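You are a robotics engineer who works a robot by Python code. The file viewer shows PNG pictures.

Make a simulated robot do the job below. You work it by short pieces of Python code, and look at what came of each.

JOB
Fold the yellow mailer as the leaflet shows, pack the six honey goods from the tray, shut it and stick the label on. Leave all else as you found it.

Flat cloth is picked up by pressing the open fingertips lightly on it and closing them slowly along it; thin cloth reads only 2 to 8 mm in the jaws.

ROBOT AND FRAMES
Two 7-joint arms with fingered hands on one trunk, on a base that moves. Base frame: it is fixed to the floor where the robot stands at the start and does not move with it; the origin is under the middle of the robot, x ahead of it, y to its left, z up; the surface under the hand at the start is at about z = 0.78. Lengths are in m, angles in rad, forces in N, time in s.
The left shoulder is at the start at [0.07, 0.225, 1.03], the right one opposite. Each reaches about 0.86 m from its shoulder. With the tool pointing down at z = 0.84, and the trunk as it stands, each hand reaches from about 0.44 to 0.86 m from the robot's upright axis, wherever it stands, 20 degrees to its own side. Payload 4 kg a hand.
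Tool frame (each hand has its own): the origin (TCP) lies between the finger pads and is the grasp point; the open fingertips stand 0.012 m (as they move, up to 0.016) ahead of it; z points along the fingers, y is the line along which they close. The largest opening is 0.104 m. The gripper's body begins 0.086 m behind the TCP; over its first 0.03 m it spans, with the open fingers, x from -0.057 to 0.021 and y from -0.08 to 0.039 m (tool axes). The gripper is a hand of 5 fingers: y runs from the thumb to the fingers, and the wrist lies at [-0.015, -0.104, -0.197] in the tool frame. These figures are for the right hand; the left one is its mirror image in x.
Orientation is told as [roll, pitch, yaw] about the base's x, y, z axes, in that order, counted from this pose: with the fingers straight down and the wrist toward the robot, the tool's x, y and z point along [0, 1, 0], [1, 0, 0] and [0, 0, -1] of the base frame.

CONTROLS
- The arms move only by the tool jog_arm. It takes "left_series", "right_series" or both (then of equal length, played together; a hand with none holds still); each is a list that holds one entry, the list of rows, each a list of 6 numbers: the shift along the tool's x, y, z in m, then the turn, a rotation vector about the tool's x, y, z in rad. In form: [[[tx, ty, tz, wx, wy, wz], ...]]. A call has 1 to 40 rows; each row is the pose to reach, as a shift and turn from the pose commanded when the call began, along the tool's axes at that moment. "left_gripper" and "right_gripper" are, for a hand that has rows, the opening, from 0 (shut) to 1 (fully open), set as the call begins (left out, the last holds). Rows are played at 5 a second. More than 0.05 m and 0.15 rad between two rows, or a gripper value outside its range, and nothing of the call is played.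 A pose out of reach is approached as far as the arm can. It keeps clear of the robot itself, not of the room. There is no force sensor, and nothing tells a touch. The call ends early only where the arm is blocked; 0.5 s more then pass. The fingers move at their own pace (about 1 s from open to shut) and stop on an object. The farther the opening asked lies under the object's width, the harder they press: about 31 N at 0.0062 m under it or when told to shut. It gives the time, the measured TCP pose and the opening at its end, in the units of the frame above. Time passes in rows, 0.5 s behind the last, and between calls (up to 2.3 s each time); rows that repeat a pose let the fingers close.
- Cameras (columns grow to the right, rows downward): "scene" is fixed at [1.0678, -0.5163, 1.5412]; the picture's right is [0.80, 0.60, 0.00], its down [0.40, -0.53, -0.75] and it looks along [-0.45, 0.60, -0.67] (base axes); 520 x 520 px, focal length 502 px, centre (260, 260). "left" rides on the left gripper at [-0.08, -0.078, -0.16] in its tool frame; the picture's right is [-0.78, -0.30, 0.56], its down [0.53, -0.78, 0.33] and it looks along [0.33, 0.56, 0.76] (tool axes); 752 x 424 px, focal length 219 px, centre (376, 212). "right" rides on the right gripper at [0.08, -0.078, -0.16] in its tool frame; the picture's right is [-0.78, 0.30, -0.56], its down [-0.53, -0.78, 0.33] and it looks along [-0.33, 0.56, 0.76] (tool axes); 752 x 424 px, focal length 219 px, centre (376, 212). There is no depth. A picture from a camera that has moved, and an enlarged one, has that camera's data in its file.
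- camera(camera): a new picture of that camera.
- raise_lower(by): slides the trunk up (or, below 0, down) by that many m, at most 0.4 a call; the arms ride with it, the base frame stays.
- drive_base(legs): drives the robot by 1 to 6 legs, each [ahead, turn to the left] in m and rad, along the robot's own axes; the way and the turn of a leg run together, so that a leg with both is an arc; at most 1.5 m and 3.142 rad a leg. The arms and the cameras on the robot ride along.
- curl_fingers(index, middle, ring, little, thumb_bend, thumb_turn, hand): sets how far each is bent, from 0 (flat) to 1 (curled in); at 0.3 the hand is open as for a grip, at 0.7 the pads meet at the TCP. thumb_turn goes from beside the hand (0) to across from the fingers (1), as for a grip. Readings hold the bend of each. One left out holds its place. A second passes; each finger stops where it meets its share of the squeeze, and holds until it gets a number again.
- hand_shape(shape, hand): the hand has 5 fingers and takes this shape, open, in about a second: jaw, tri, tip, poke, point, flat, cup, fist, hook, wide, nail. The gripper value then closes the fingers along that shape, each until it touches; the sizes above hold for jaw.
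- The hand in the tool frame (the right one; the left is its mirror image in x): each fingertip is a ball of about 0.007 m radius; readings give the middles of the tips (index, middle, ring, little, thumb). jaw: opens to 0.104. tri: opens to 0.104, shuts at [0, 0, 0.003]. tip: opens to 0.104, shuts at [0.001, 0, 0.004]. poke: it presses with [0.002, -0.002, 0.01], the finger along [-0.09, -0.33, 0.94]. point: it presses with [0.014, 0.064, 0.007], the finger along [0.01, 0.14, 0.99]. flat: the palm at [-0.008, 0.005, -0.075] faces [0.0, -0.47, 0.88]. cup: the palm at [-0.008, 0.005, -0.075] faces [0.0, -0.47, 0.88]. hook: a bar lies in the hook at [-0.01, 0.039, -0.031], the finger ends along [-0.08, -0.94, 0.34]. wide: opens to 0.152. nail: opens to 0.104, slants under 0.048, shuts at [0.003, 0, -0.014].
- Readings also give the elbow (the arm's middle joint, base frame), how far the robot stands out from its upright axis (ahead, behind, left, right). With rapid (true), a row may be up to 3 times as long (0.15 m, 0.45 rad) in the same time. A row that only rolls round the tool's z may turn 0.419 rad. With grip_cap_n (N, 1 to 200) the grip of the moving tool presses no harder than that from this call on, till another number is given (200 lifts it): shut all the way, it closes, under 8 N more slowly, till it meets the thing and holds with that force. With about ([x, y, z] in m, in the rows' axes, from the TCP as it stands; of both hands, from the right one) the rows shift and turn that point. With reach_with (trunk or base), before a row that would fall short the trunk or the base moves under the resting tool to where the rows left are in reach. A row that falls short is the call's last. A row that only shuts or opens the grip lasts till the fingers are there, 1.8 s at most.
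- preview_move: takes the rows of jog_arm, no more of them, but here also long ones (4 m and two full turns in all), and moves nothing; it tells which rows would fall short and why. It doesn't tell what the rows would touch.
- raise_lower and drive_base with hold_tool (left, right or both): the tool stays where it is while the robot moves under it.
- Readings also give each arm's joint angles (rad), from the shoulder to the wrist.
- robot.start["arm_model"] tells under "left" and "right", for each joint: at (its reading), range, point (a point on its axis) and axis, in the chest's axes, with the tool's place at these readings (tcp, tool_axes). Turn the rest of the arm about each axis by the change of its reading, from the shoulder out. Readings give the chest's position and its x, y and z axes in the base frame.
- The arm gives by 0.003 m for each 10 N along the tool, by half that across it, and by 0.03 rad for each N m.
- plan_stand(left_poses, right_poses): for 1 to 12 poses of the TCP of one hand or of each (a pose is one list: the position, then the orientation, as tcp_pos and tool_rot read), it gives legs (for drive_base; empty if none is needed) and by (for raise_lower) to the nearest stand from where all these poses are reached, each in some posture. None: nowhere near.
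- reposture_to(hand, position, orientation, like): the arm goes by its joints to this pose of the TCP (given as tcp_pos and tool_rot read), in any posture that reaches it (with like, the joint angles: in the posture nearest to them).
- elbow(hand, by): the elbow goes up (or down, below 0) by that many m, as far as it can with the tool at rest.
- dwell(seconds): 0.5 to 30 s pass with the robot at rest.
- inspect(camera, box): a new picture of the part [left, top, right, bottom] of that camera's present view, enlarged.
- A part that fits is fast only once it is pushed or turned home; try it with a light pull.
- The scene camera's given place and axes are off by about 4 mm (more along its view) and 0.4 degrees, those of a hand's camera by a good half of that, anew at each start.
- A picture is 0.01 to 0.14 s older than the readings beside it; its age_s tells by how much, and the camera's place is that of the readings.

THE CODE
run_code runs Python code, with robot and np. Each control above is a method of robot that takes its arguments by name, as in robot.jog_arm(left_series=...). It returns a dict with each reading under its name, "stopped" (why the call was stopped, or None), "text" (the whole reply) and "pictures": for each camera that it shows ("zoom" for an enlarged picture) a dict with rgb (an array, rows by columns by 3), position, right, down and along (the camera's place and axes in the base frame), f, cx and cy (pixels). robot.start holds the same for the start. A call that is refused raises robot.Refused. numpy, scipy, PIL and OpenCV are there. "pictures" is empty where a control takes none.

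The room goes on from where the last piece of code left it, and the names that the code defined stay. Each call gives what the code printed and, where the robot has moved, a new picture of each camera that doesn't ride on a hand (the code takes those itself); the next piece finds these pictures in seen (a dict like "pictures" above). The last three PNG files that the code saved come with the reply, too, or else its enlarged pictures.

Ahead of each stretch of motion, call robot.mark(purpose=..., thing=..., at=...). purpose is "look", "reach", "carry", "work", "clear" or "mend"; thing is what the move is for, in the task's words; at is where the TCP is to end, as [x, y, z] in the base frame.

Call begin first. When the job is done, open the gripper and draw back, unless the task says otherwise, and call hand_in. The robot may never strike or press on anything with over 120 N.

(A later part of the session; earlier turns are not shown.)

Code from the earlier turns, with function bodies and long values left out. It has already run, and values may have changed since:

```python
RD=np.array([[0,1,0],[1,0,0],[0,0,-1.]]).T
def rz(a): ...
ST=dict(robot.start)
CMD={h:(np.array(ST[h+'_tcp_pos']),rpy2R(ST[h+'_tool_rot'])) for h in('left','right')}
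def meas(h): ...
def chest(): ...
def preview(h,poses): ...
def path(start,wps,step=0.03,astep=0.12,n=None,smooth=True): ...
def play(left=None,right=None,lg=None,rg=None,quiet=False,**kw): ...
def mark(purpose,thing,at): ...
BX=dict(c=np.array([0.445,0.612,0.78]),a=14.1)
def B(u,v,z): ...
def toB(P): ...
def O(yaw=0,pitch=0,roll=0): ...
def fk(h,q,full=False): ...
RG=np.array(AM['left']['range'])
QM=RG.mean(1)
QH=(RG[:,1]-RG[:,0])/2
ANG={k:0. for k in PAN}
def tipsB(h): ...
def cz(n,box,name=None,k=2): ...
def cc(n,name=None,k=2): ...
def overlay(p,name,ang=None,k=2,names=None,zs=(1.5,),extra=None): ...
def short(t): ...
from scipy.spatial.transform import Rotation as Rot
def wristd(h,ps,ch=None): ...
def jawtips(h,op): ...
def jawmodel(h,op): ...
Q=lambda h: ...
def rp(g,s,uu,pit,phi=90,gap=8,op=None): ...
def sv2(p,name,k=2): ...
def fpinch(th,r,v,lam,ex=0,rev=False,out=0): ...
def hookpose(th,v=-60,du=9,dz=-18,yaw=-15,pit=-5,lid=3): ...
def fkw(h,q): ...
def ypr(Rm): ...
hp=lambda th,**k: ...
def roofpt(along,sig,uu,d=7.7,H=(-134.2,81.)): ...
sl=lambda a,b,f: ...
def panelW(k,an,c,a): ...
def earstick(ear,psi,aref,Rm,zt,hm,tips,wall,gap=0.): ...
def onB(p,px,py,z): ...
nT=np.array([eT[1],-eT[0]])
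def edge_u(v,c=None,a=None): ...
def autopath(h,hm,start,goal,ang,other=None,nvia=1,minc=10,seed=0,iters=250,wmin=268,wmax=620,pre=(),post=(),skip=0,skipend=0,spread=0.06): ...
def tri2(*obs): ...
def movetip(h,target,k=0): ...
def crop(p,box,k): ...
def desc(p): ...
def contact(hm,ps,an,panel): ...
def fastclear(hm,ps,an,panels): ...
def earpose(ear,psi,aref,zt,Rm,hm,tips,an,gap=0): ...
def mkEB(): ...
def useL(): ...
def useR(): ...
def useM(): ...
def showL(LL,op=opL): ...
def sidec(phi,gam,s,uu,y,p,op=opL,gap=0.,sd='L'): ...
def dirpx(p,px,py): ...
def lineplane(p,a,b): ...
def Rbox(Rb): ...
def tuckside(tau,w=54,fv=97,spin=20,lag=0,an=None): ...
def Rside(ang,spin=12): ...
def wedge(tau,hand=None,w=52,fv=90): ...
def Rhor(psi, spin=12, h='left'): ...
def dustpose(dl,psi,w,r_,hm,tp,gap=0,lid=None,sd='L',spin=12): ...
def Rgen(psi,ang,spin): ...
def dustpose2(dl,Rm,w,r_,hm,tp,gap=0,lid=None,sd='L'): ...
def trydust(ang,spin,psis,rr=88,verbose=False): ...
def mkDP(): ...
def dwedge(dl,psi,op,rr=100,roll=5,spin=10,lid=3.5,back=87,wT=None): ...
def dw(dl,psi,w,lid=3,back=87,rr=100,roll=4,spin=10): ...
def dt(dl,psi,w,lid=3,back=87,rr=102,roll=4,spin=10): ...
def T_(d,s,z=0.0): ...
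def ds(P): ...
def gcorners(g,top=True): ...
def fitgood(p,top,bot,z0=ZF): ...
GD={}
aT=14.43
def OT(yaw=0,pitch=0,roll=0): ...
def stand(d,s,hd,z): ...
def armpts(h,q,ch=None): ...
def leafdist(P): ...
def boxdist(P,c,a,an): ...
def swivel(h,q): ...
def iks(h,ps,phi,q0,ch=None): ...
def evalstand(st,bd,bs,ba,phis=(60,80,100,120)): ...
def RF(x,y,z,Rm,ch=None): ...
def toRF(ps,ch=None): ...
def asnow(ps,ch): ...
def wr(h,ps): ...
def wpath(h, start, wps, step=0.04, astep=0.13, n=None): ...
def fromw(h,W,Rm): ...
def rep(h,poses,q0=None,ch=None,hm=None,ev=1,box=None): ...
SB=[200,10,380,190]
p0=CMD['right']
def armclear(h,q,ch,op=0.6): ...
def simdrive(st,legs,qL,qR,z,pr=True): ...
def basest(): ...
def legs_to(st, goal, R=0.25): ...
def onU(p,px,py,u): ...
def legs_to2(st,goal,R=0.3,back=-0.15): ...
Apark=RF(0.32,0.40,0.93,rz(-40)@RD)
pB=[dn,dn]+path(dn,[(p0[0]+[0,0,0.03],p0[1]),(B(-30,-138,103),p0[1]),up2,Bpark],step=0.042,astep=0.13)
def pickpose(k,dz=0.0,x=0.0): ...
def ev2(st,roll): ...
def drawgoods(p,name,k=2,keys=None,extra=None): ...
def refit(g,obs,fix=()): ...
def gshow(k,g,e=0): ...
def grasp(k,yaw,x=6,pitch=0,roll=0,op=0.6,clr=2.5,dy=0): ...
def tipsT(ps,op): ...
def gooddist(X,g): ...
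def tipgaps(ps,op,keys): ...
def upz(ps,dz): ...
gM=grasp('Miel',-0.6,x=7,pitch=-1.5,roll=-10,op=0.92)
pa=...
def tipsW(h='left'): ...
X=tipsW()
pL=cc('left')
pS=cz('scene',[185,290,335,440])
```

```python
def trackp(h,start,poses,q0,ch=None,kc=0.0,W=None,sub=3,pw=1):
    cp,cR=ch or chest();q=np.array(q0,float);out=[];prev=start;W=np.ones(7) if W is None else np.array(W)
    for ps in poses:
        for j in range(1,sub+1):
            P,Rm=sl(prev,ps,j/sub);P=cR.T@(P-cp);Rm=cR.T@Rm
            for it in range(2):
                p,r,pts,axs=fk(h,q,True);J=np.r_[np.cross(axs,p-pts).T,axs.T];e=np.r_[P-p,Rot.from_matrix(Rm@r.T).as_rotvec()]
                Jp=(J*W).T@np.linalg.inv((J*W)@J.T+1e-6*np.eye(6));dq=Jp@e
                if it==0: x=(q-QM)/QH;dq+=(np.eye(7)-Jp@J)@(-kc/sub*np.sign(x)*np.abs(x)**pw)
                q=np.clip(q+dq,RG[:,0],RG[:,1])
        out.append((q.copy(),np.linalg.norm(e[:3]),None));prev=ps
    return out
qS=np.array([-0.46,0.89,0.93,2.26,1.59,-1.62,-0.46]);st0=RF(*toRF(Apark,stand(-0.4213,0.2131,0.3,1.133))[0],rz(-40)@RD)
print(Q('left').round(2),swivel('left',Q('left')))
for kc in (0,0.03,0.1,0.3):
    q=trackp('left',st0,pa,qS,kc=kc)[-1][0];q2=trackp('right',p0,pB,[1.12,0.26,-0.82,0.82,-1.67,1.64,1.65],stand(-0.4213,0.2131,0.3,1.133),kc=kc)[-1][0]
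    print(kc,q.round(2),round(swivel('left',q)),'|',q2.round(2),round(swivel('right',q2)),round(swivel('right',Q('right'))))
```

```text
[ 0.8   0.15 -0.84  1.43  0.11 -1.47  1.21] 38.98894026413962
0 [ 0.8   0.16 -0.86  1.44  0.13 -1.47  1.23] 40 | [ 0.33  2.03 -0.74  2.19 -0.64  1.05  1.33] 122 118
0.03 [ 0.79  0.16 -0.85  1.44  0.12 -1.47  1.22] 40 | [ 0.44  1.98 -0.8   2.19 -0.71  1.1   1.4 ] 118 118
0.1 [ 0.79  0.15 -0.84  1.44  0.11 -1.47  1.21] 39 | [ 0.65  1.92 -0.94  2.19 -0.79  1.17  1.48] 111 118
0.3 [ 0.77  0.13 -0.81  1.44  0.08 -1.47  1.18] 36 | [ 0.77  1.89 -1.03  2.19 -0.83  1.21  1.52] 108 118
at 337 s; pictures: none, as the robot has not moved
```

```python
def chk(h,poses,op,start=None,q0=None,ch=None,ev=3,item=None,pr=True):
    start=start or CMD[h];q0=Q(h) if q0 is None else q0;hm_=jawmodel(h,op)
    if item is not None: hm_=(hm_[0]+['item']*len(item),np.r_[hm_[1],item],np.r_[hm_[2],np.zeros(len(item))])
    tr=trackp(h,start,poses,q0,ch,kc=0.03);rows=[]
    for p,(q,e,_) in zip(poses,tr):
        A,r,_=armpts(h,q,ch);X=p[0]+hm_[1]@p[1].T/1000;D=ds(A)
        tb=(np.hypot(np.minimum(D[:,0],0),np.maximum(A[:,2]-0.7802,0))*1000-r).min()
        hb=boxdist(X,BX['c'],BX['a'],ANG)-1.5-hm_[2]
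        rows.append((e*1000,swivel(h,q),wristd(h,p,ch),min((leafdist(A)-r).min(),(leafdist(X)-hm_[2]).min()),(boxdist(A,BX['c'],BX['a'],ANG)-r).min(),tb,hb.min(),(QH-np.abs(q-QM)).min()))
        if pr and ((len(rows)-1)%ev==0 or len(rows)==len(poses)): print(len(rows)-1,toB(p[0]).round(),q.round(2),'e%.1f sw%.0f wd%.0f leaf%.0f armbox%.0f armtable%.0f hand%.0f m%.2f'%rows[-1],hm_[0][hb.argmin()])
    R_=np.array(rows);print('n',len(poses),'worst: e%.1f wd %.0f..%.0f leaf%.0f armbox%.0f armtable%.0f hand%.0f(@%d) m%.2f'%(R_[:,0].max(),R_[:,2].min(),R_[:,2].max(),*R_[:,3:7].min(0),R_[:,6].argmin(),R_[:,7].min()),'q',tr[-1][0].round(2),'sw%.0f'%R_[-1,1])
    return tr[-1][0]
def itempts(k,ps):
    C=np.r_[gcorners(GD[k]),gcorners(GD[k],False)];C=np.r_[C,(C+np.roll(C.reshape(2,4,3),1,1).reshape(8,3))/2];return (C-ps[0])@ps[1]*1000
def placepose(k,gp,u,v,z,ang):
    # hand pose that puts the item's bottom centre at box (u,v,z); the hand's yaw becomes box yaw + ang
    g=GD[k];yaw=np.degrees(np.arctan2(gp[1][1,1],gp[1][0,1]));Rz=rz(BX['a']+ang-yaw);c=np.r_[g['c'],g['z0']]
    return (B(u,v,z)+Rz@(gp[0]-c),Rz@gp[1])
def carry(gp,pl,mid):
    b=toB(pl[0]);Rp=pl[1]
    W=[upz(gp,0.012),upz(gp,0.04)]+mid+[(B(-25,-195,114),rz(-6)@Rp),(B(-18,-125,114),rz(-2)@Rp),(B(b[0]-8,b[1]-4,max(100,b[2]+50)),Rp),upz(pl,0.03),upz(pl,0.006)]
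    return path(gp,W,step=0.044,astep=0.13)+[pl]
gm=(meas('left')[0],CMD['left'][1])
plM=placepose('Miel',gm,0,-64,3+1.5,0);print(desc(plM))
pc=carry(CMD['left'],plM,[(T_(0.408,-0.50,0.872),OT(-4,-1.5,-10)),(T_(0.385,-0.27,0.89),OT(-10,-1.5,-10)),(T_(0.31,-0.08,0.895),OT(-6,-1.5,-10))])
qq=chk('left',pc,0.75,item=itempts('Miel',gm),ev=2);print(short(preview('left',pc)))
```

```text
([2.0, -71.0, 18.0], [-0.0, -1.0, -10.0])
0 [  67. -837.   62.] [ 0.84  0.15 -0.81  1.49  0.15 -1.56  1.18] e0.2 sw39 wd497 leaf50 armbox279 armtable92 hand547 m0.44 wrist
2 [  84. -755.   93.] [ 0.78  0.37 -0.7   1.76  0.29 -1.63  1.06] e0.4 sw41 wd439 leaf60 armbox206 armtable89 hand460 m0.38 wrist
4 [  95. -668.  103.] [ 0.66  0.59 -0.56  1.95  0.45 -1.61  0.98] e0.4 sw45 wd392 leaf92 armbox139 armtable91 hand371 m0.40 wrist
6 [ 101. -579.  108.] [ 0.48  0.84 -0.37  2.09  0.65 -1.5   0.9 ] e0.6 sw53 wd357 leaf103 armbox79 armtable110 hand282 m0.43 wrist
8 [  98. -493.  111.] [ 0.13  1.11 -0.06  2.17  0.85 -1.31  0.86] e1.2 sw65 wd335 leaf154 armbox85 armtable158 hand201 m0.34 wrist
10 [  83. -404.  114.] [-0.42  1.06  0.56  2.23  0.98 -1.26  0.66] e1.4 sw64 wd319 leaf220 armbox112 armtable154 hand128 m0.29 wrist
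12 [  56. -322.  115.] [-0.62  0.82  0.92  2.25  1.09 -1.35  0.38] e0.4 sw56 wd313 leaf282 armbox101 armtable132 hand63 m0.26 palm
14 [   0. -247.  114.] [-0.75  0.57  1.21  2.31  1.19 -1.41  0.2 ] e0.4 sw52 wd297 leaf282 armbox108 armtable157 hand9 m0.21 littleP
16 [ -25. -171.  114.] [-0.81  0.46  1.4   2.21  1.28 -1.44  0.04] e0.2 sw51 wd325 leaf282 armbox118 armtable175 hand20 m0.31 item
18 [ -8. -80. 104.] [-0.81  0.53  1.47  1.91  1.31 -1.41 -0.14] e0.3 sw50 wd403 leaf282 armbox103 armtable173 hand33 m0.34 middleP
20 [  2. -71.  24.] [-0.72  0.46  1.31  1.78  1.22 -1.27 -0.28] e0.4 sw50 wd434 leaf282 armbox91 armtable130 hand23 m0.43 middleP
21 [  2. -71.  18.] [-0.72  0.46  1.3   1.77  1.22 -1.26 -0.29] e0.0 sw50 wd436 leaf282 armbox86 armtable126 hand22 m0.43 middleP
n 22 worst: e1.4 wd 297..497 leaf50 armbox66 armtable88 hand9(@14) m0.21 q [-0.72  0.46  1.3   1.77  1.22 -1.26 -0.29] sw50
every row is in reach
at 337 s; pictures: scene
```

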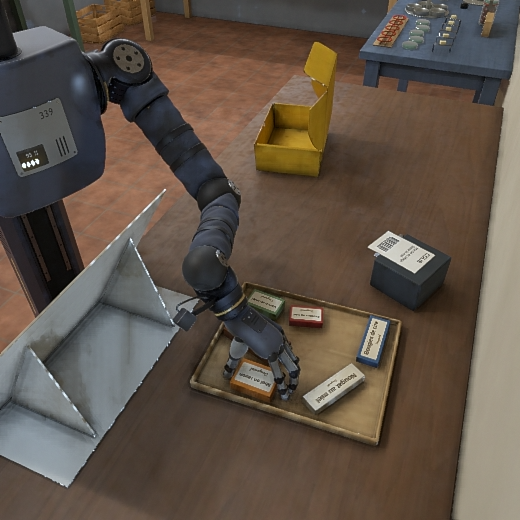

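```python
def epath(start,wps,step=0.044,astep=0.135,ein=(0.3,0.65),eout=(0.65,0.35,0.12)):
    F=[start]+path(start,wps,step/12,astep/12)
    d=[max(np.linalg.norm(b[0]-a[0])/step,Rot.from_matrix(a[1].T@b[1]).magnitude()/astep) for a,b in zip(F,F[1:])];s=np.r_[0,np.cumsum(d)]
    m_=max(int(np.ceil(s[-1]-sum(ein)-sum(eout))),0);w=np.r_[ein,np.ones(m_),eout];t=np.cumsum(w)/w.sum()*s[-1];out=[]
    for x in t:
        i=min(max(np.searchsorted(s,x)-1,0),len(F)-2);out.append(sl(F[i],F[i+1],float(np.clip((x-s[i])/max(s[i+1]-s[i],1e-9),0,1))))
    out[-1]=wps[-1];return out
def inway(pl):
    b=toB(pl[0]);Rp=pl[1]
    return [(B(-32,-250,116),rz(-8)@Rp),(B(-30,-150,116),rz(-3)@Rp),(B(b[0]-12,b[1]-8,max(106,b[2]+50)),Rp),upz(pl,0.035),pl]
def carry(gp,pl,mid): return epath(gp,[upz(gp,0.03)]+mid+inway(pl))
midM=[(T_(0.408,-0.52,0.862),OT(-3,-1.5,-10)),(T_(0.385,-0.28,0.888),OT(-10,-1.5,-10)),(T_(0.295,-0.12,0.895),OT(-8,-1.5,-10))]
pc=carry(CMD['left'],plM,midM)
qq=chk('left',pc,0.75,item=itempts('Miel',gm),ev=40);print(short(preview('left',pc)))
mark('reach','Miel en rayon (honey goods)',gM[0])
r=play(left=[CMD['left']],lg=0.0,grip_cap_n=14)
X=tipsW();print((np.c_[ds(X),X[:,2]-0.7857]*1000).round(1))
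```

```text
0 [  67. -837.   32.] [ 0.8   0.15 -0.83  1.46  0.12 -1.5   1.2 ] e0.0 sw39 wd505 leaf57 armbox278 armtable82 hand546 m0.51 wrist
24 [  2. -71.  18.] [-0.74  0.46  1.29  1.77  1.23 -1.24 -0.29] e0.0 sw52 wd436 leaf282 armbox86 armtable128 hand22 m0.41 middleP
n 25 worst: e1.7 wd 261..505 leaf53 armbox66 armtable82 hand20(@19) m0.08 q [-0.74  0.46  1.29  1.77  1.23 -1.24 -0.29] sw52
every row is in reach
left tcp [ 0.7522 -0.1118  0.7988] rpy [-9.6 -1.7 13.9] err mm [ 1.8  0.9 -0.8] deg [ 0.4 -0.1  0. ] gap 0.0692 q [ 0.8   0.15 -0.84  1.43  0.11 -1.47  1.21]
[[ 451.7 -581.1   11. ]
 [ 450.8 -564.6    9.3]
 [ 451.8 -547.3   10.3]
 [ 443.  -532.2   17. ]
 [ 366.2 -575.4    9. ]]
at 339 s; pictures: scene
```

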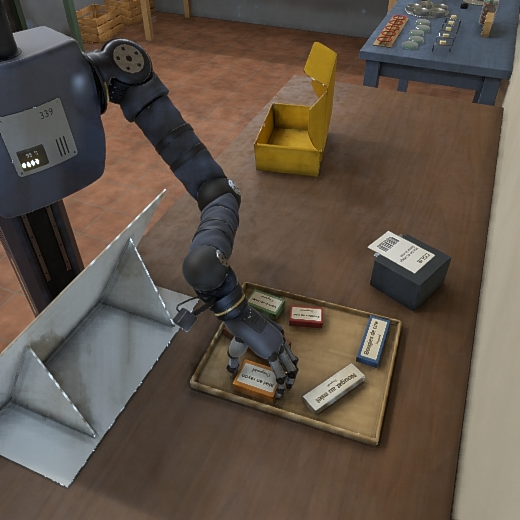

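```python
pL=cc('left');drawgoods(pL,'a.png');pS=cz('scene',[185,290,335,440]);drawgoods(pS,'b.png')
```

```text
at 339 s; pictures: a.png, b.png
```

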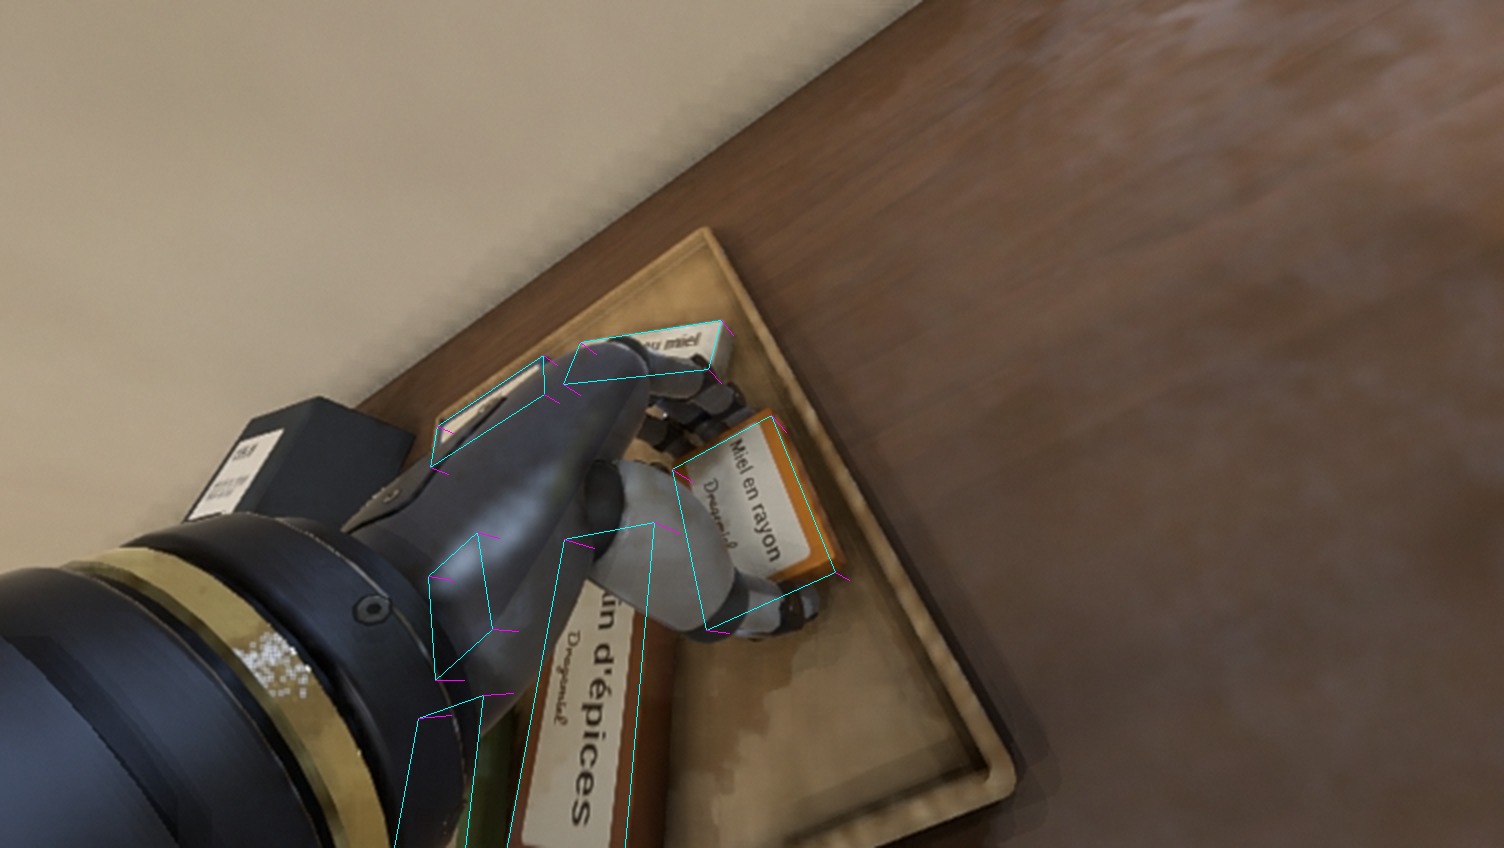

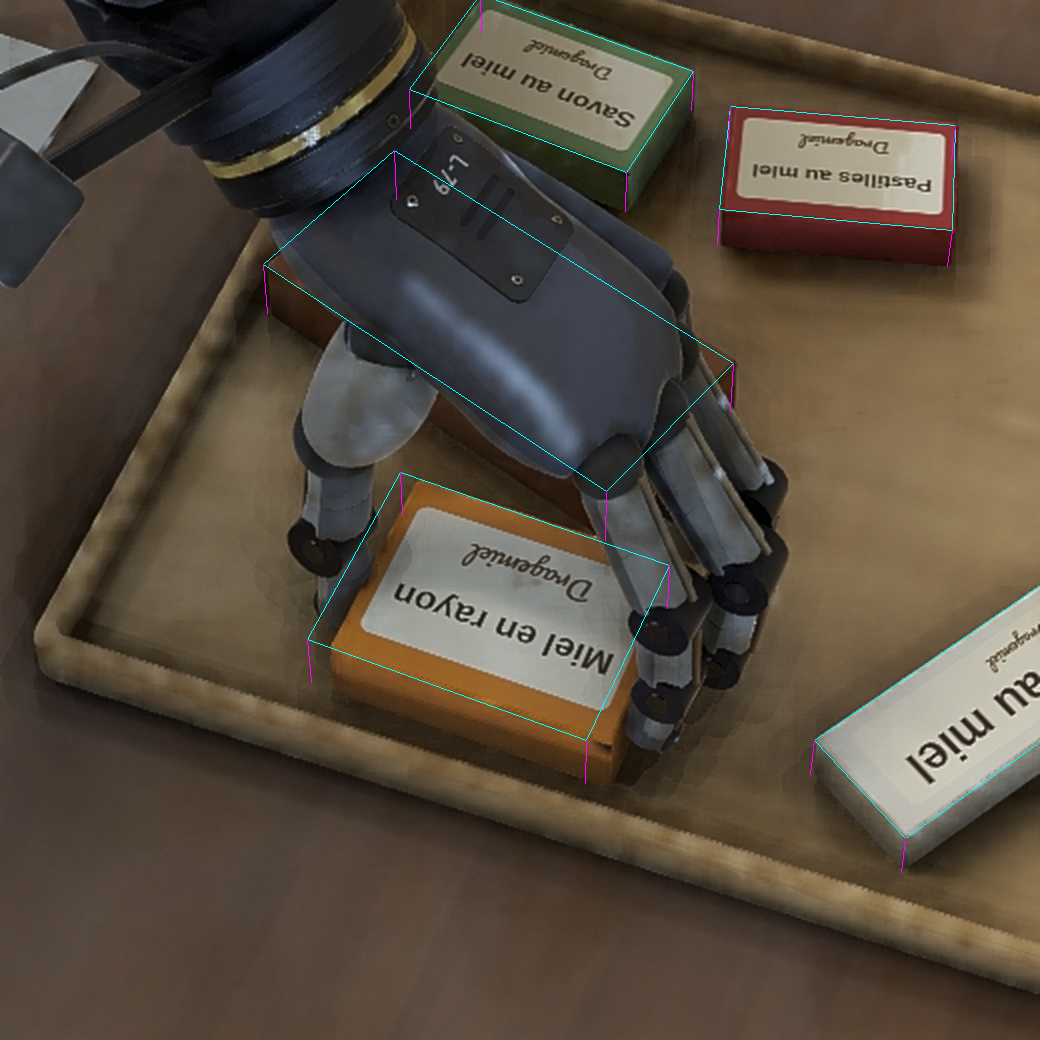

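```python
GD['Miel']['c']=GD['Miel']['c']+nT*0.004
plM=placepose('Miel',gm,2,-64,3+1.5,0)
midM[2]=(T_(0.305,-0.12,0.895),OT(-10,-1.5,-10))
def inway(pl):
    b=toB(pl[0]);Rp=pl[1]
    return [(B(-30,-240,114),rz(-12)@Rp),(B(-30,-150,115),rz(-4)@Rp),(B(b[0]-12,b[1]-8,max(106,b[2]+50)),Rp),upz(pl,0.035),pl]
pc=carry(CMD['left'],plM,midM)
qq=chk('left',pc,0.75,item=itempts('Miel',gm),ev=40);t=preview('left',pc);print(short(t))
if t.startswith('every'):
    mark('carry','Miel en rayon (honey goods)',plM[0]);r=play(left=pc);print(tipsB('left').round(1))
```

```text
0 [  67. -837.   32.] [ 0.8   0.15 -0.83  1.46  0.12 -1.5   1.2 ] e0.0 sw39 wd504 leaf57 armbox278 armtable82 hand546 m0.51 wrist
24 [ -0. -71.  18.] [-0.73  0.46  1.3   1.78  1.23 -1.25 -0.29] e0.0 sw51 wd435 leaf282 armbox86 armtable128 hand24 m0.42 middleP
n 25 worst: e1.6 wd 276..504 leaf53 armbox66 armtable82 hand19(@19) m0.13 q [-0.73  0.46  1.3   1.78  1.23 -1.25 -0.29] sw51
every row is in reach
left tcp [0.3719 0.5561 0.7967] rpy [-10.1  -1.5  24.8] err mm [ 2.9  0.5 -1.3] deg [-0.1 -0.1  0. ] gap 0.0678 q [-0.71  0.46  1.3   1.78  1.21 -1.27 -0.29]
[[ 46.5 -77.6  14.3]
 [ 45.4 -61.1  12.4]
 [ 46.3 -45.2  13. ]
 [ 38.2 -28.   20.9]
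 [-39.  -72.1  13.1]]
at 344 s; pictures: scene
```

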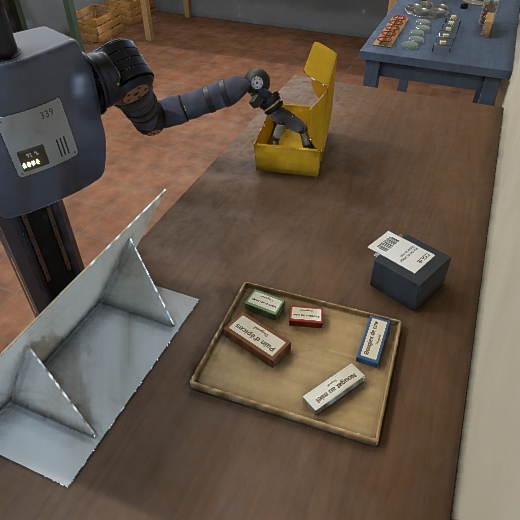

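```python
def putmodel(k,gp,pl):
    g=GD[k];Rz=pl[1]@gp[1].T;c=pl[0]+Rz@(np.r_[g['c'],g['z0']]-gp[0]);return dict(g,c=c[:2],z0=c[2],a=g['a']+np.degrees(np.arctan2(Rz[1,0],Rz[0,0])))
GD0={k:dict(v) for k,v in GD.items()}
GD['Miel']=putmodel('Miel',gm,meas('left'));print(toB(np.r_[GD['Miel']['c'],GD['Miel']['z0']]))
pL=cc('left');drawgoods(pL,'a.png',keys=['Miel']);overlay(pL,'b.png');pS=cz('scene',SB);overlay(pS,'c.png')
```

```text
[  4.8866 -64.7868   3.1852]
at 344 s; pictures: a.png, b.png, c.png
```

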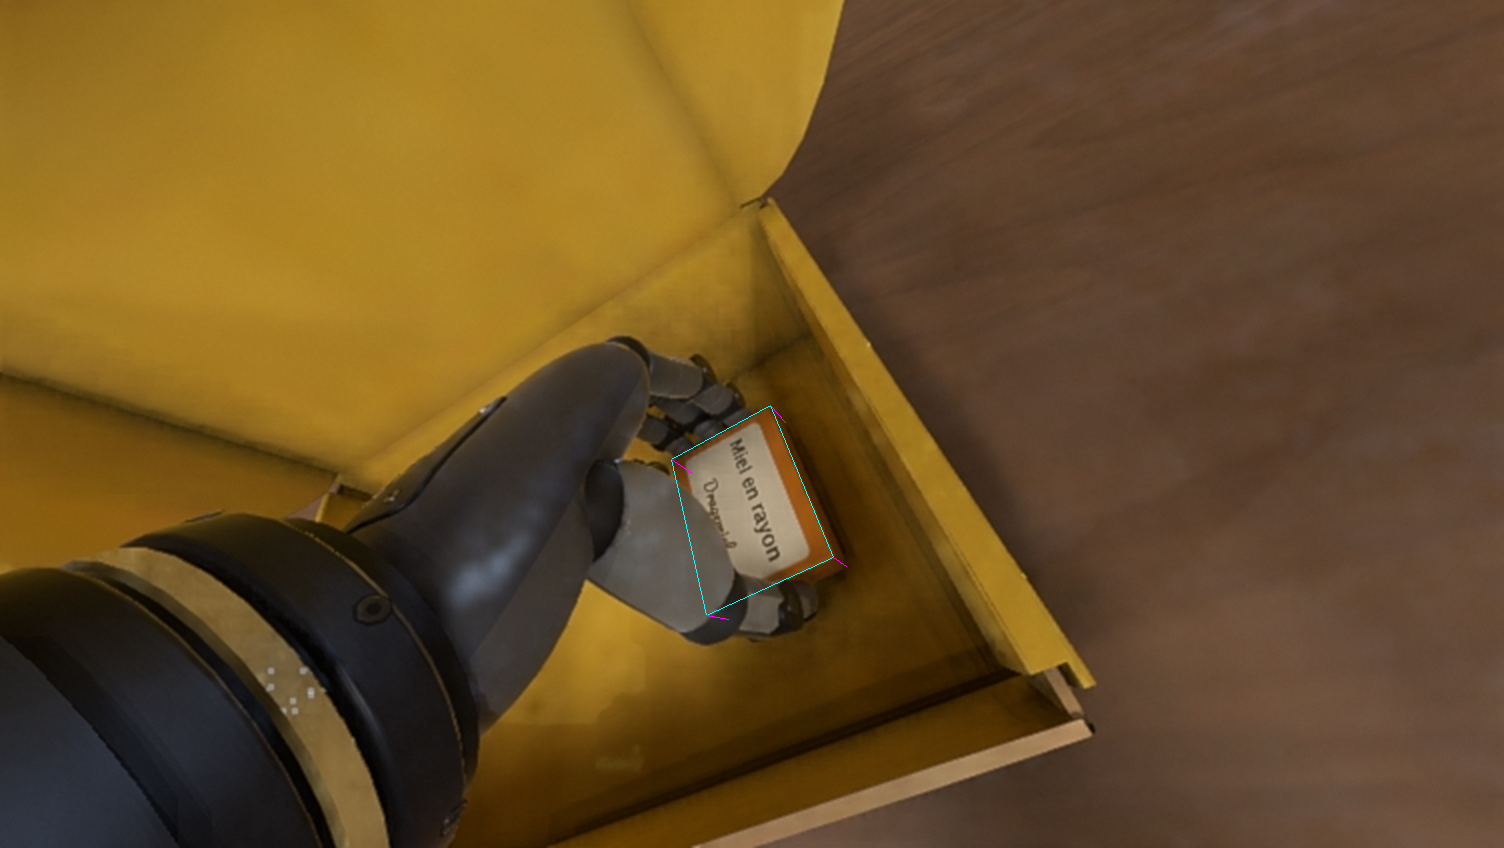

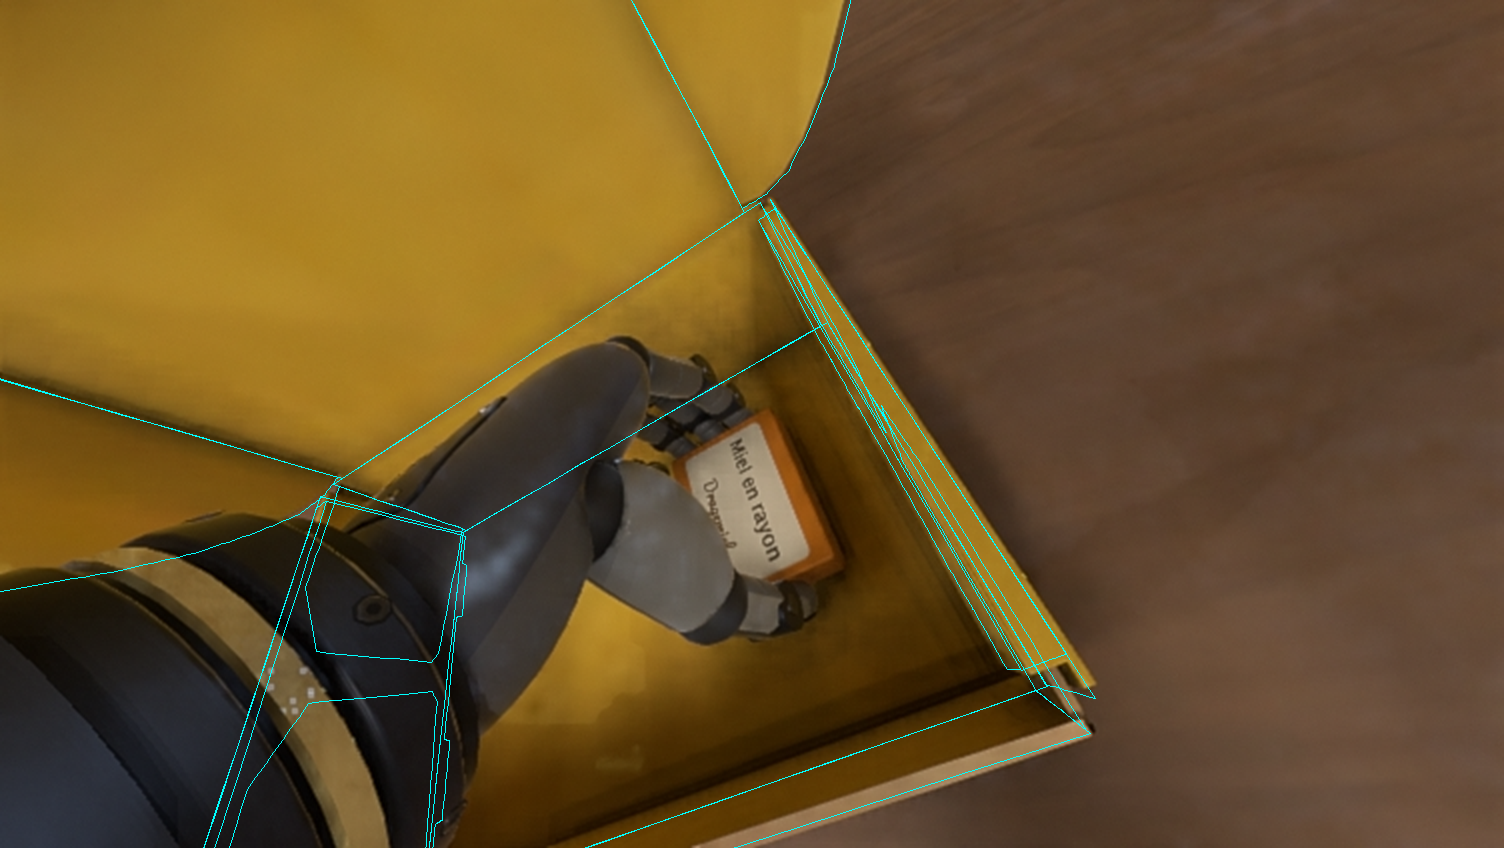

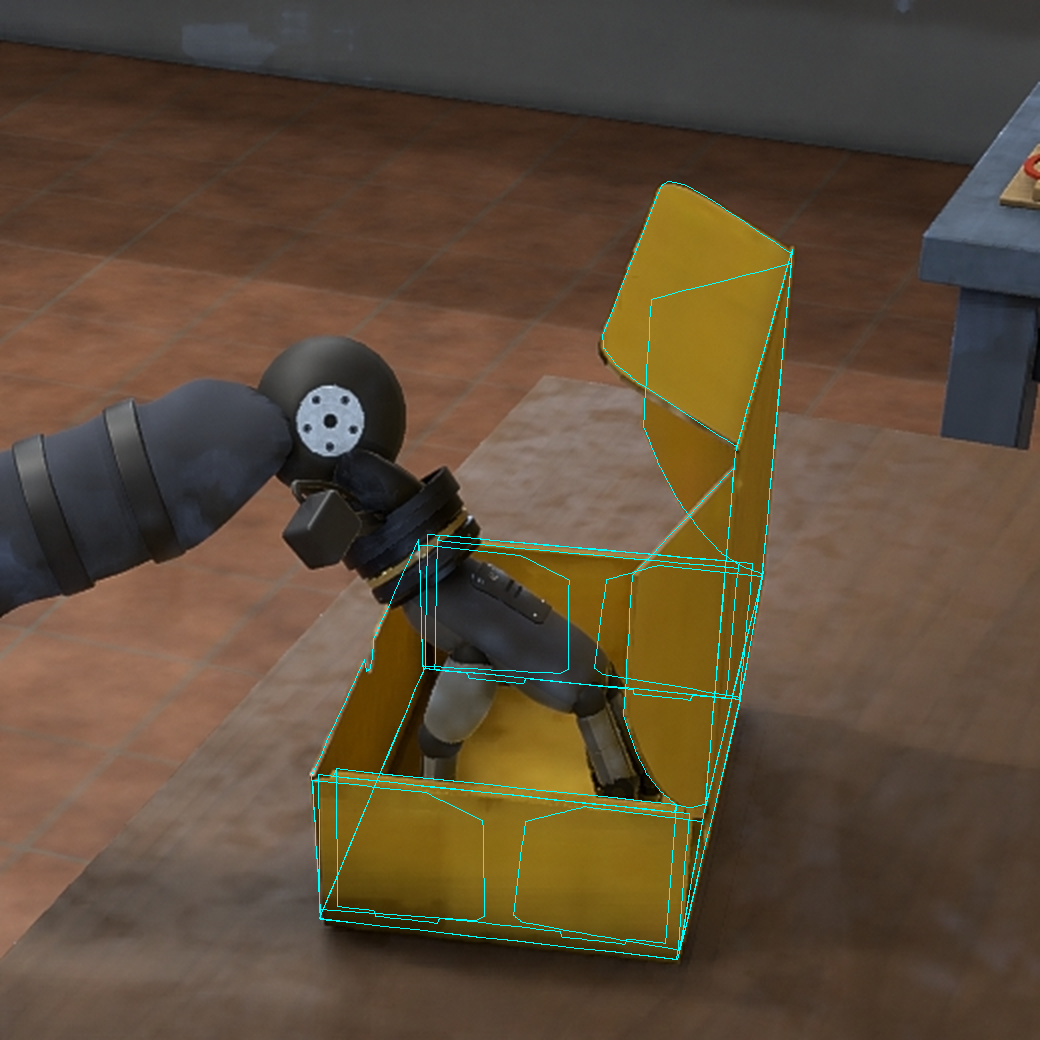

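```python
def outway(pl):
    b=toB(pl[0]);Rp=pl[1]
    return [upz(pl,0.028),(B(b[0]-14,b[1]-6,max(98,b[2]+48)),Rp),(B(-34,-150,108),O(-6,0,0)),(B(-30,-240,108),O(-16,0,0))]
def reachpath(pl,g,mid,hold=2): return [pl]*hold+epath(pl,outway(pl)+mid+[upz(g,0.035),g])
gP=grasp('Pain',GD['Pain']['a']-aT-90,x=6,op=0.84,clr=3);print(tipsT(gP,0.84).round(1),tipgaps(gP,0.84,['Pain','Savon','Pastilles']))
pa=reachpath(CMD['left'],gP,[(T_(0.30,-0.17,0.885),OT(-45)),(T_(0.365,-0.41,0.862),OT(-95))])
chk('left',pa,0.84,ev=4);t=preview('left',pa);print(short(t))
```

```text
[[ 345.9 -528.6   11. ]
 [ 362.1 -533.6   10. ]
 [ 378.1 -539.5   14. ]
 [ 393.1 -541.9   31.9]
 [ 381.8 -432.5   12. ]] {'Pain': [17.0, 17.0, 18.0, 18.0, 18.0], 'Savon': [105.0, 108.0, 113.0, 116.0, 6.0], 'Pastilles': [120.0, 116.0, 116.0, 116.0, 27.0]}
0 [ -0. -71.  18.] [-0.71  0.45  1.31  1.78  1.21 -1.27 -0.3 ] e0.0 sw50 wd435 leaf282 armbox86 armtable125 hand22 m0.44 middleM
4 [-15. -78.  99.] [-0.79  0.5   1.47  1.92  1.29 -1.43 -0.16] e0.3 sw48 wd400 leaf282 armbox109 armtable169 hand22 m0.37 thumbD
8 [ -29. -246.  108.] [-0.77  0.52  1.22  2.42  1.12 -1.48  0.06] e0.4 sw52 wd264 leaf282 armbox140 armtable163 hand34 m0.09 littleP
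12 [  25. -387.  106.] [-0.53  0.93  0.73  2.3   1.21 -1.34 -0.01] e0.5 sw60 wd298 leaf244 armbox121 armtable134 hand123 m0.21 wrist
16 [  54. -534.   98.] [ 0.37  1.1  -0.29  2.02  1.38 -1.23 -0.26] e1.1 sw65 wd374 leaf170 armbox85 armtable162 hand214 m0.49 wrist
20 [  53. -692.   77.] [ 0.83  0.61 -0.65  1.58  1.37 -1.45 -0.72] e0.3 sw50 wd480 leaf116 armbox134 armtable123 hand376 m0.56 wrist
24 [  45. -739.   19.] [ 0.84  0.46 -0.74  1.35  1.35 -1.4  -0.94] e0.0 sw48 wd524 leaf134 armbox179 armtable111 hand419 m0.60 camera
n 25 worst: e1.5 wd 262..524 leaf112 armbox85 armtable111 hand18(@5) m0.09 q [ 0.84  0.46 -0.74  1.35  1.35 -1.4  -0.94] sw48
every row is in reach
at 344 s; pictures: scene
```

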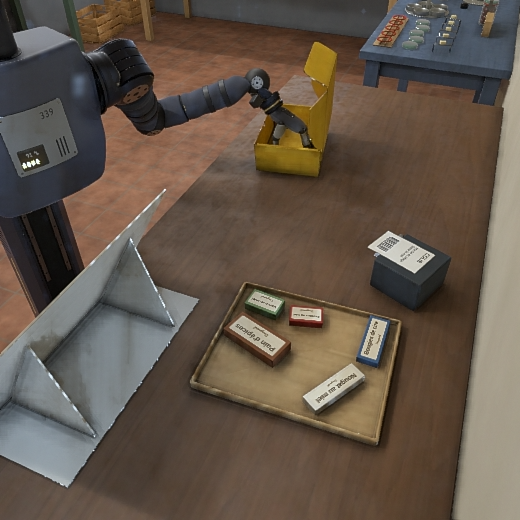

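```python
def outway(pl):
    b=toB(pl[0]);Rp=pl[1]
    return [upz(pl,0.028),(B(b[0]-12,b[1]-6,max(100,b[2]+48)),Rp),(B(-30,-150,108),O(-6,0,0)),(B(-18,-240,108),O(-18,0,0))]
gP=grasp('Pain',GD['Pain']['a']-aT-90,x=6,op=0.84,clr=3,dy=3)
pa=reachpath(CMD['left'],gP,[(T_(0.31,-0.17,0.885),OT(-45)),(T_(0.365,-0.41,0.862),OT(-95))])
chk('left',pa,0.84,pr=False);t=preview('left',pa);print(short(t))
def tipshow(): X=tipsW();print((np.c_[ds(X),X[:,2]-0.7857]*1000).round(1).tolist())
if t.startswith('every'):
    mark('reach',"Pain d'epices (honey goods)",gP[0]);r=play(left=pa,lg=0.84);tipshow()
```

```text
n 25 worst: e1.9 wd 275..525 leaf110 armbox83 armtable111 hand14(@7) m0.13 q [ 0.85  0.45 -0.75  1.35  1.35 -1.4  -0.93] sw48
every row is in reach
left tcp [ 0.6922 -0.0355  0.7999] rpy [  0.2  -0.1 -92.6] err mm [ 3.5 -0.1  0.2] deg [-0.1 -0.2  0.1] gap 0.0863 q [ 0.86  0.45 -0.75  1.35  1.35 -1.4  -0.94]
[[348.9, -533.2, 10.6], [364.5, -537.4, 10.0], [379.4, -542.0, 14.6], [395.1, -543.4, 28.6], [384.1, -436.0, 11.4]]
at 351 s; pictures: scene
```

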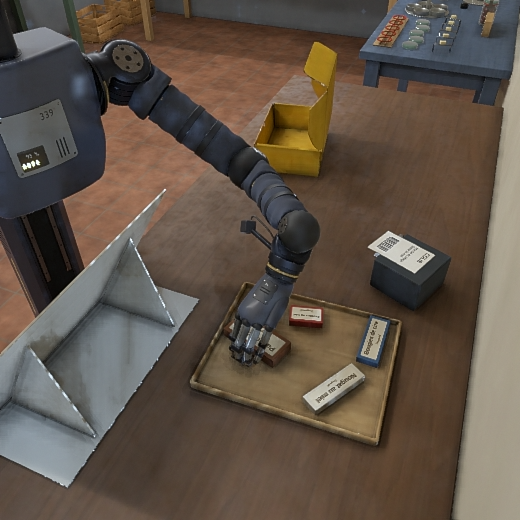

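```python
pL=cc('left');drawgoods(pL,'a.png');pS=cz('scene',SB);drawgoods(pS,'b.png',keys=['Miel'])
```

```text
at 351 s; pictures: a.png, b.png
```

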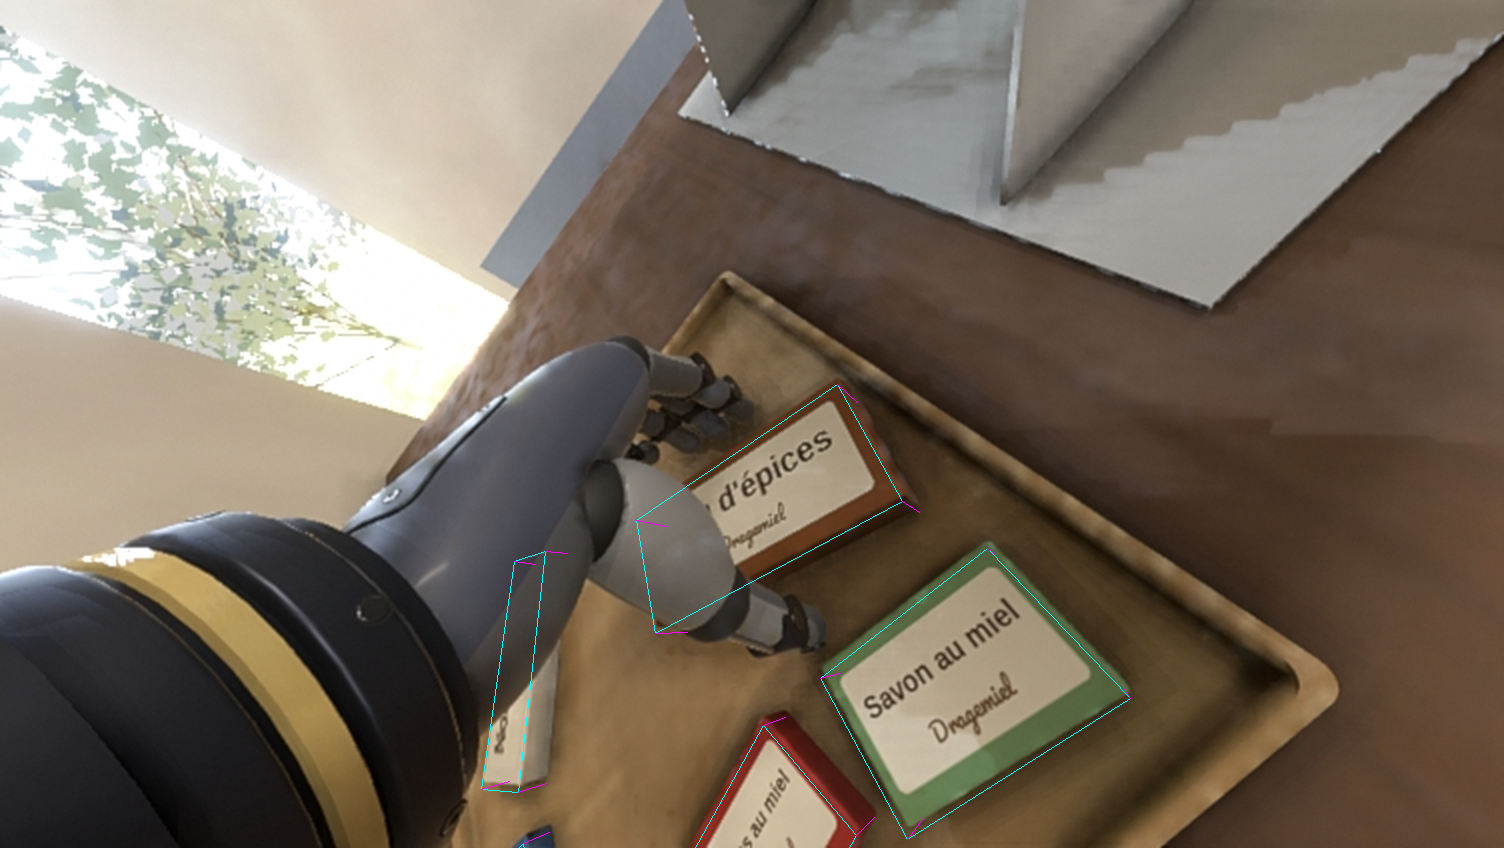

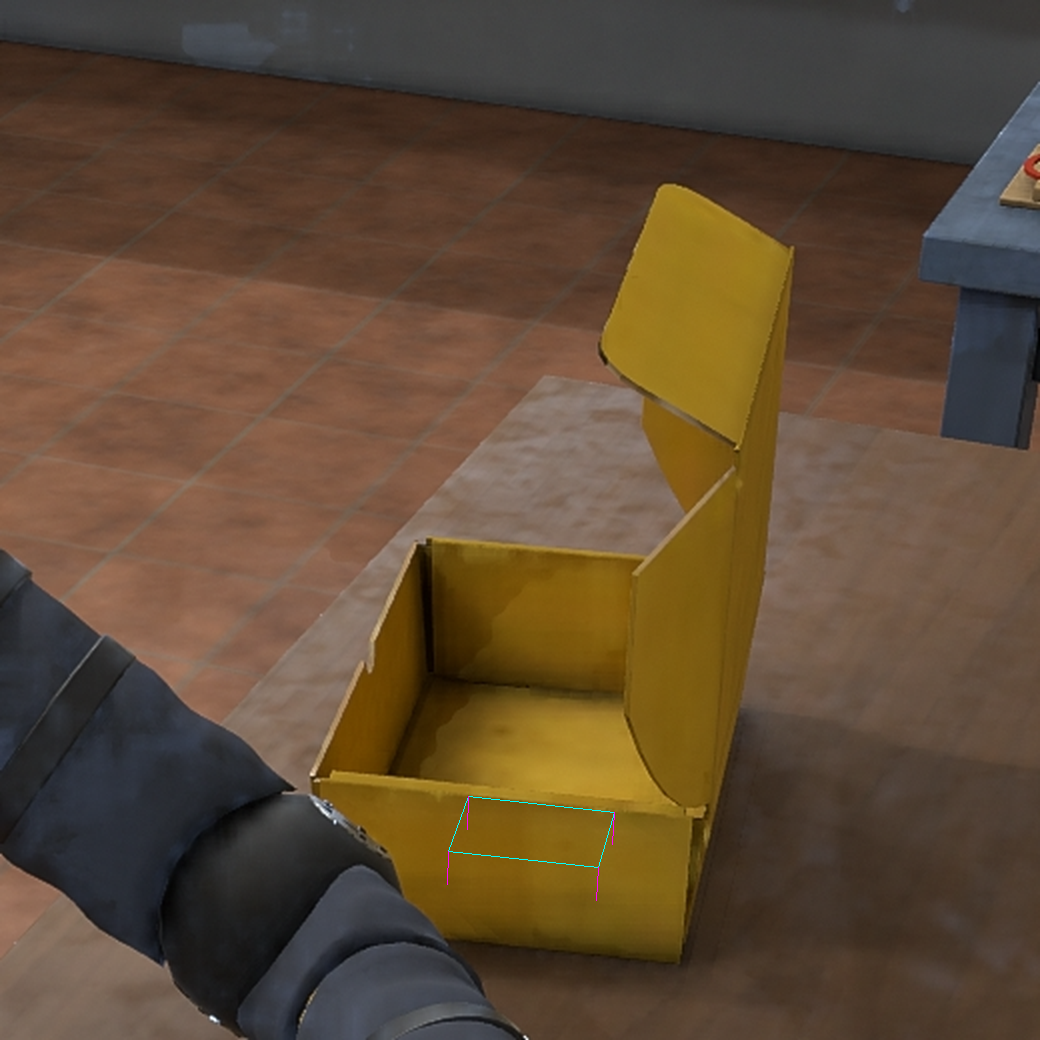

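```python
def inway(pl):
    b=toB(pl[0]);Rp=pl[1];W=[(B(-24,-245,116),rz(-16)@Rp),(B(-30,-150,116),rz(-4)@Rp)]
    return W+[(B(b[0]-12,b[1]-8,max(108,b[2]+50)),Rp),upz(pl,0.035),pl]
def pack(k,name,u,v,z,mid,width,ang=0):
    mark('reach',name,CMD['left'][0]);r=play(left=[CMD['left']],lg=0.0,grip_cap_n=14);tipshow()
    gap=ST['left_finger_gap']*1000
    if not width-9<gap<width+3: print('unexpected width',gap);return None
    gm=(meas('left')[0],CMD['left'][1]);X=tipsW();yv=OT(np.degrees(np.arctan2(gm[1][1,1],gm[1][0,1]))-aT)[:,1]
    midp=(X[4]+X[:2].mean(0))/2;GD[k]['c']=GD[k]['c']+yv[:2]*((midp[:2]-GD[k]['c'])@yv[:2])
    pl=placepose(k,gm,u,v,z,ang);pc=carry(CMD['left'],pl,mid)
    chk('left',pc,width/104,item=itempts(k,gm),pr=False);t=preview('left',pc);print(short(t))
    return gm,pl,pc,t
def docarry(k,name,x):
    gm,pl,pc,t=x
    if not t.startswith('every'): return
    mark('carry',name,pl[0]);r=play(left=pc);GD[k]=putmodel(k,gm,meas('left'));print('item at',toB(np.r_[GD[k]['c'],GD[k]['z0']]).round(1))
xP=pack('Pain',"Pain d'epices (honey goods)",2,38,4.5,[(T_(0.365,-0.41,0.862),OT(-92)),(T_(0.315,-0.17,0.888),OT(-42))],54)
```

```text
left tcp [ 0.6921 -0.035   0.7997] rpy [  0.2  -0.1 -92.6] err mm [3.4 0.4 0. ] deg [-0.1 -0.2  0.1] gap 0.0512 q [ 0.85  0.45 -0.75  1.35  1.35 -1.4  -0.93]
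[[354.3, -512.9, 10.3], [370.3, -519.3, 9.7], [385.6, -522.6, 14.1], [397.9, -539.3, 26.1], [378.4, -450.4, 11.5]]
n 26 worst: e2.9 wd 264..521 leaf108 armbox82 armtable114 hand21(@17) m0.07 q [ 0.47  2.06 -1.88  1.5   1.04  0.47  1.03] sw168
every row is in reach
at 352 s; pictures: scene
```

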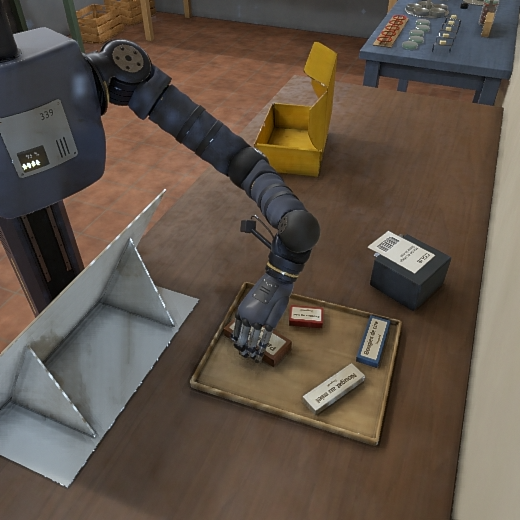

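```python
pL=cc('left');drawgoods(pL,'a.png')
```

```text
at 352 s; pictures: a.png
```

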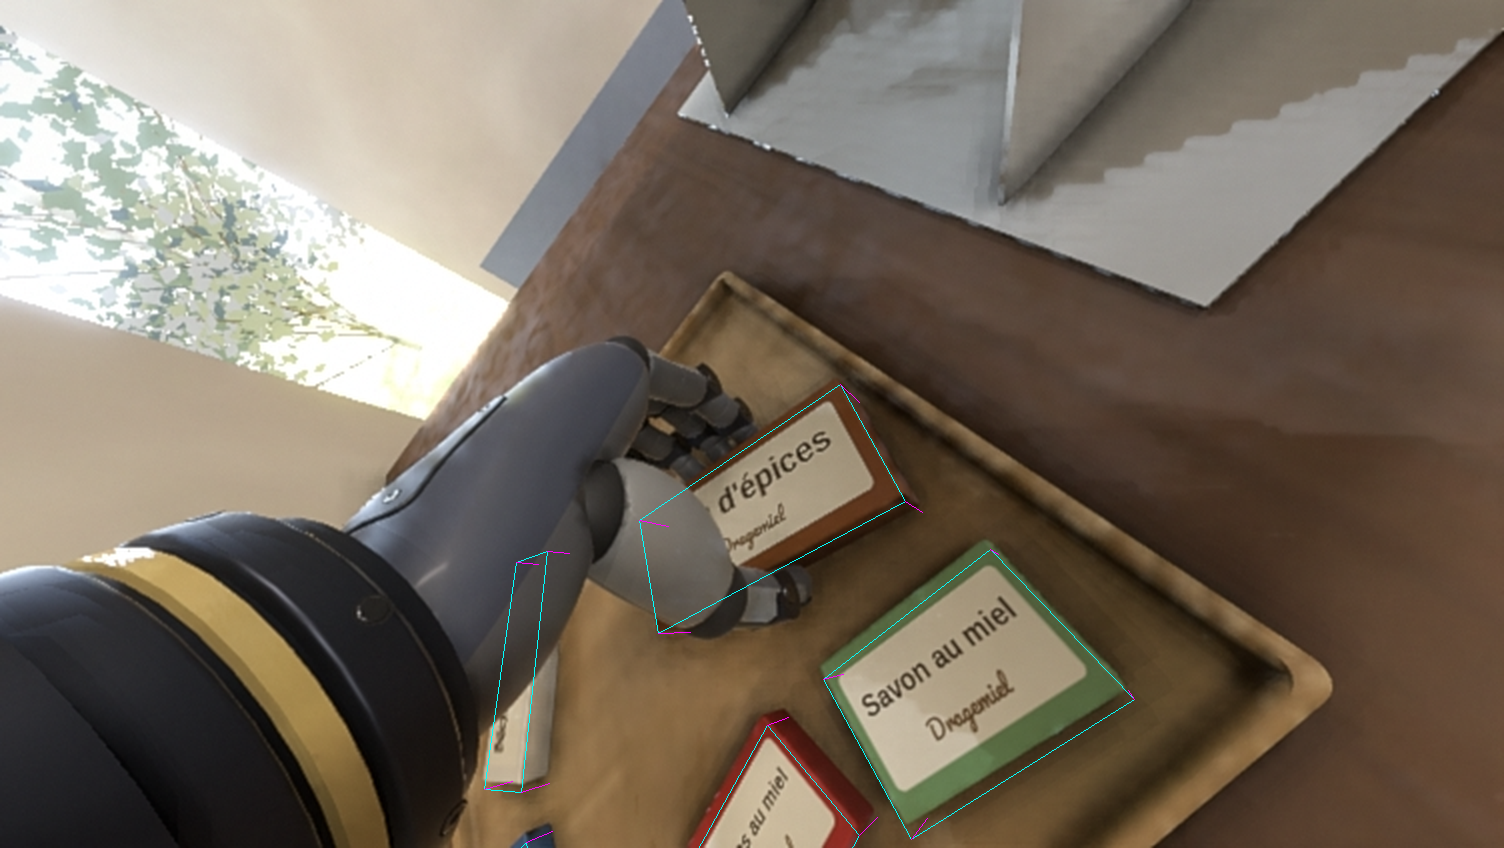

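```python
gm,pl,pc,t=xP
def maxq2(pc,start=None,q0=None):
    tr=trackp('left',start or CMD['left'],pc,Q('left') if q0 is None else q0,kc=0.03);return round(max(x[0][1] for x in tr),2),round(max(swivel('left',x[0]) for x in tr)),round(swivel('left',tr[-1][0])),round(min(wristd('left',p) for p in pc))
for d2,z2,y2 in [(0.315,0.888,-42),(0.315,0.86,-42),(0.33,0.86,-20),(0.30,0.85,-60),(0.34,0.85,-42),(0.35,0.85,-10)]:
    for y1 in (-92,-70):
        mid=[(T_(0.368,-0.41,0.845),OT(y1)),(T_(d2,-0.17,z2),OT(y2))];print(d2,z2,y2,y1,maxq2(carry(CMD['left'],pl,mid)))
```

```text
0.315 0.888 -42 -92 (np.float64(2.5), 172, 168, 264)
0.315 0.888 -42 -70 (np.float64(2.5), 171, 167, 264)
0.315 0.86 -42 -92 (np.float64(2.5), 169, 165, 264)
0.315 0.86 -42 -70 (np.float64(2.5), 169, 165, 264)
0.33 0.86 -20 -92 (np.float64(1.34), 82, 51, 259)
0.33 0.86 -20 -70 (np.float64(1.43), 88, 52, 259)
0.3 0.85 -60 -92 (np.float64(2.5), 158, 116, 265)
0.3 0.85 -60 -70 (np.float64(2.5), 159, 115, 265)
0.34 0.85 -42 -92 (np.float64(2.5), 168, 164, 265)
0.34 0.85 -42 -70 (np.float64(2.5), 168, 164, 265)
0.35 0.85 -10 -92 (np.float64(1.41), 88, 55, 259)
0.35 0.85 -10 -70 (np.float64(1.38), 86, 55, 259)
at 352 s; pictures: none, as the robot has not moved
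```

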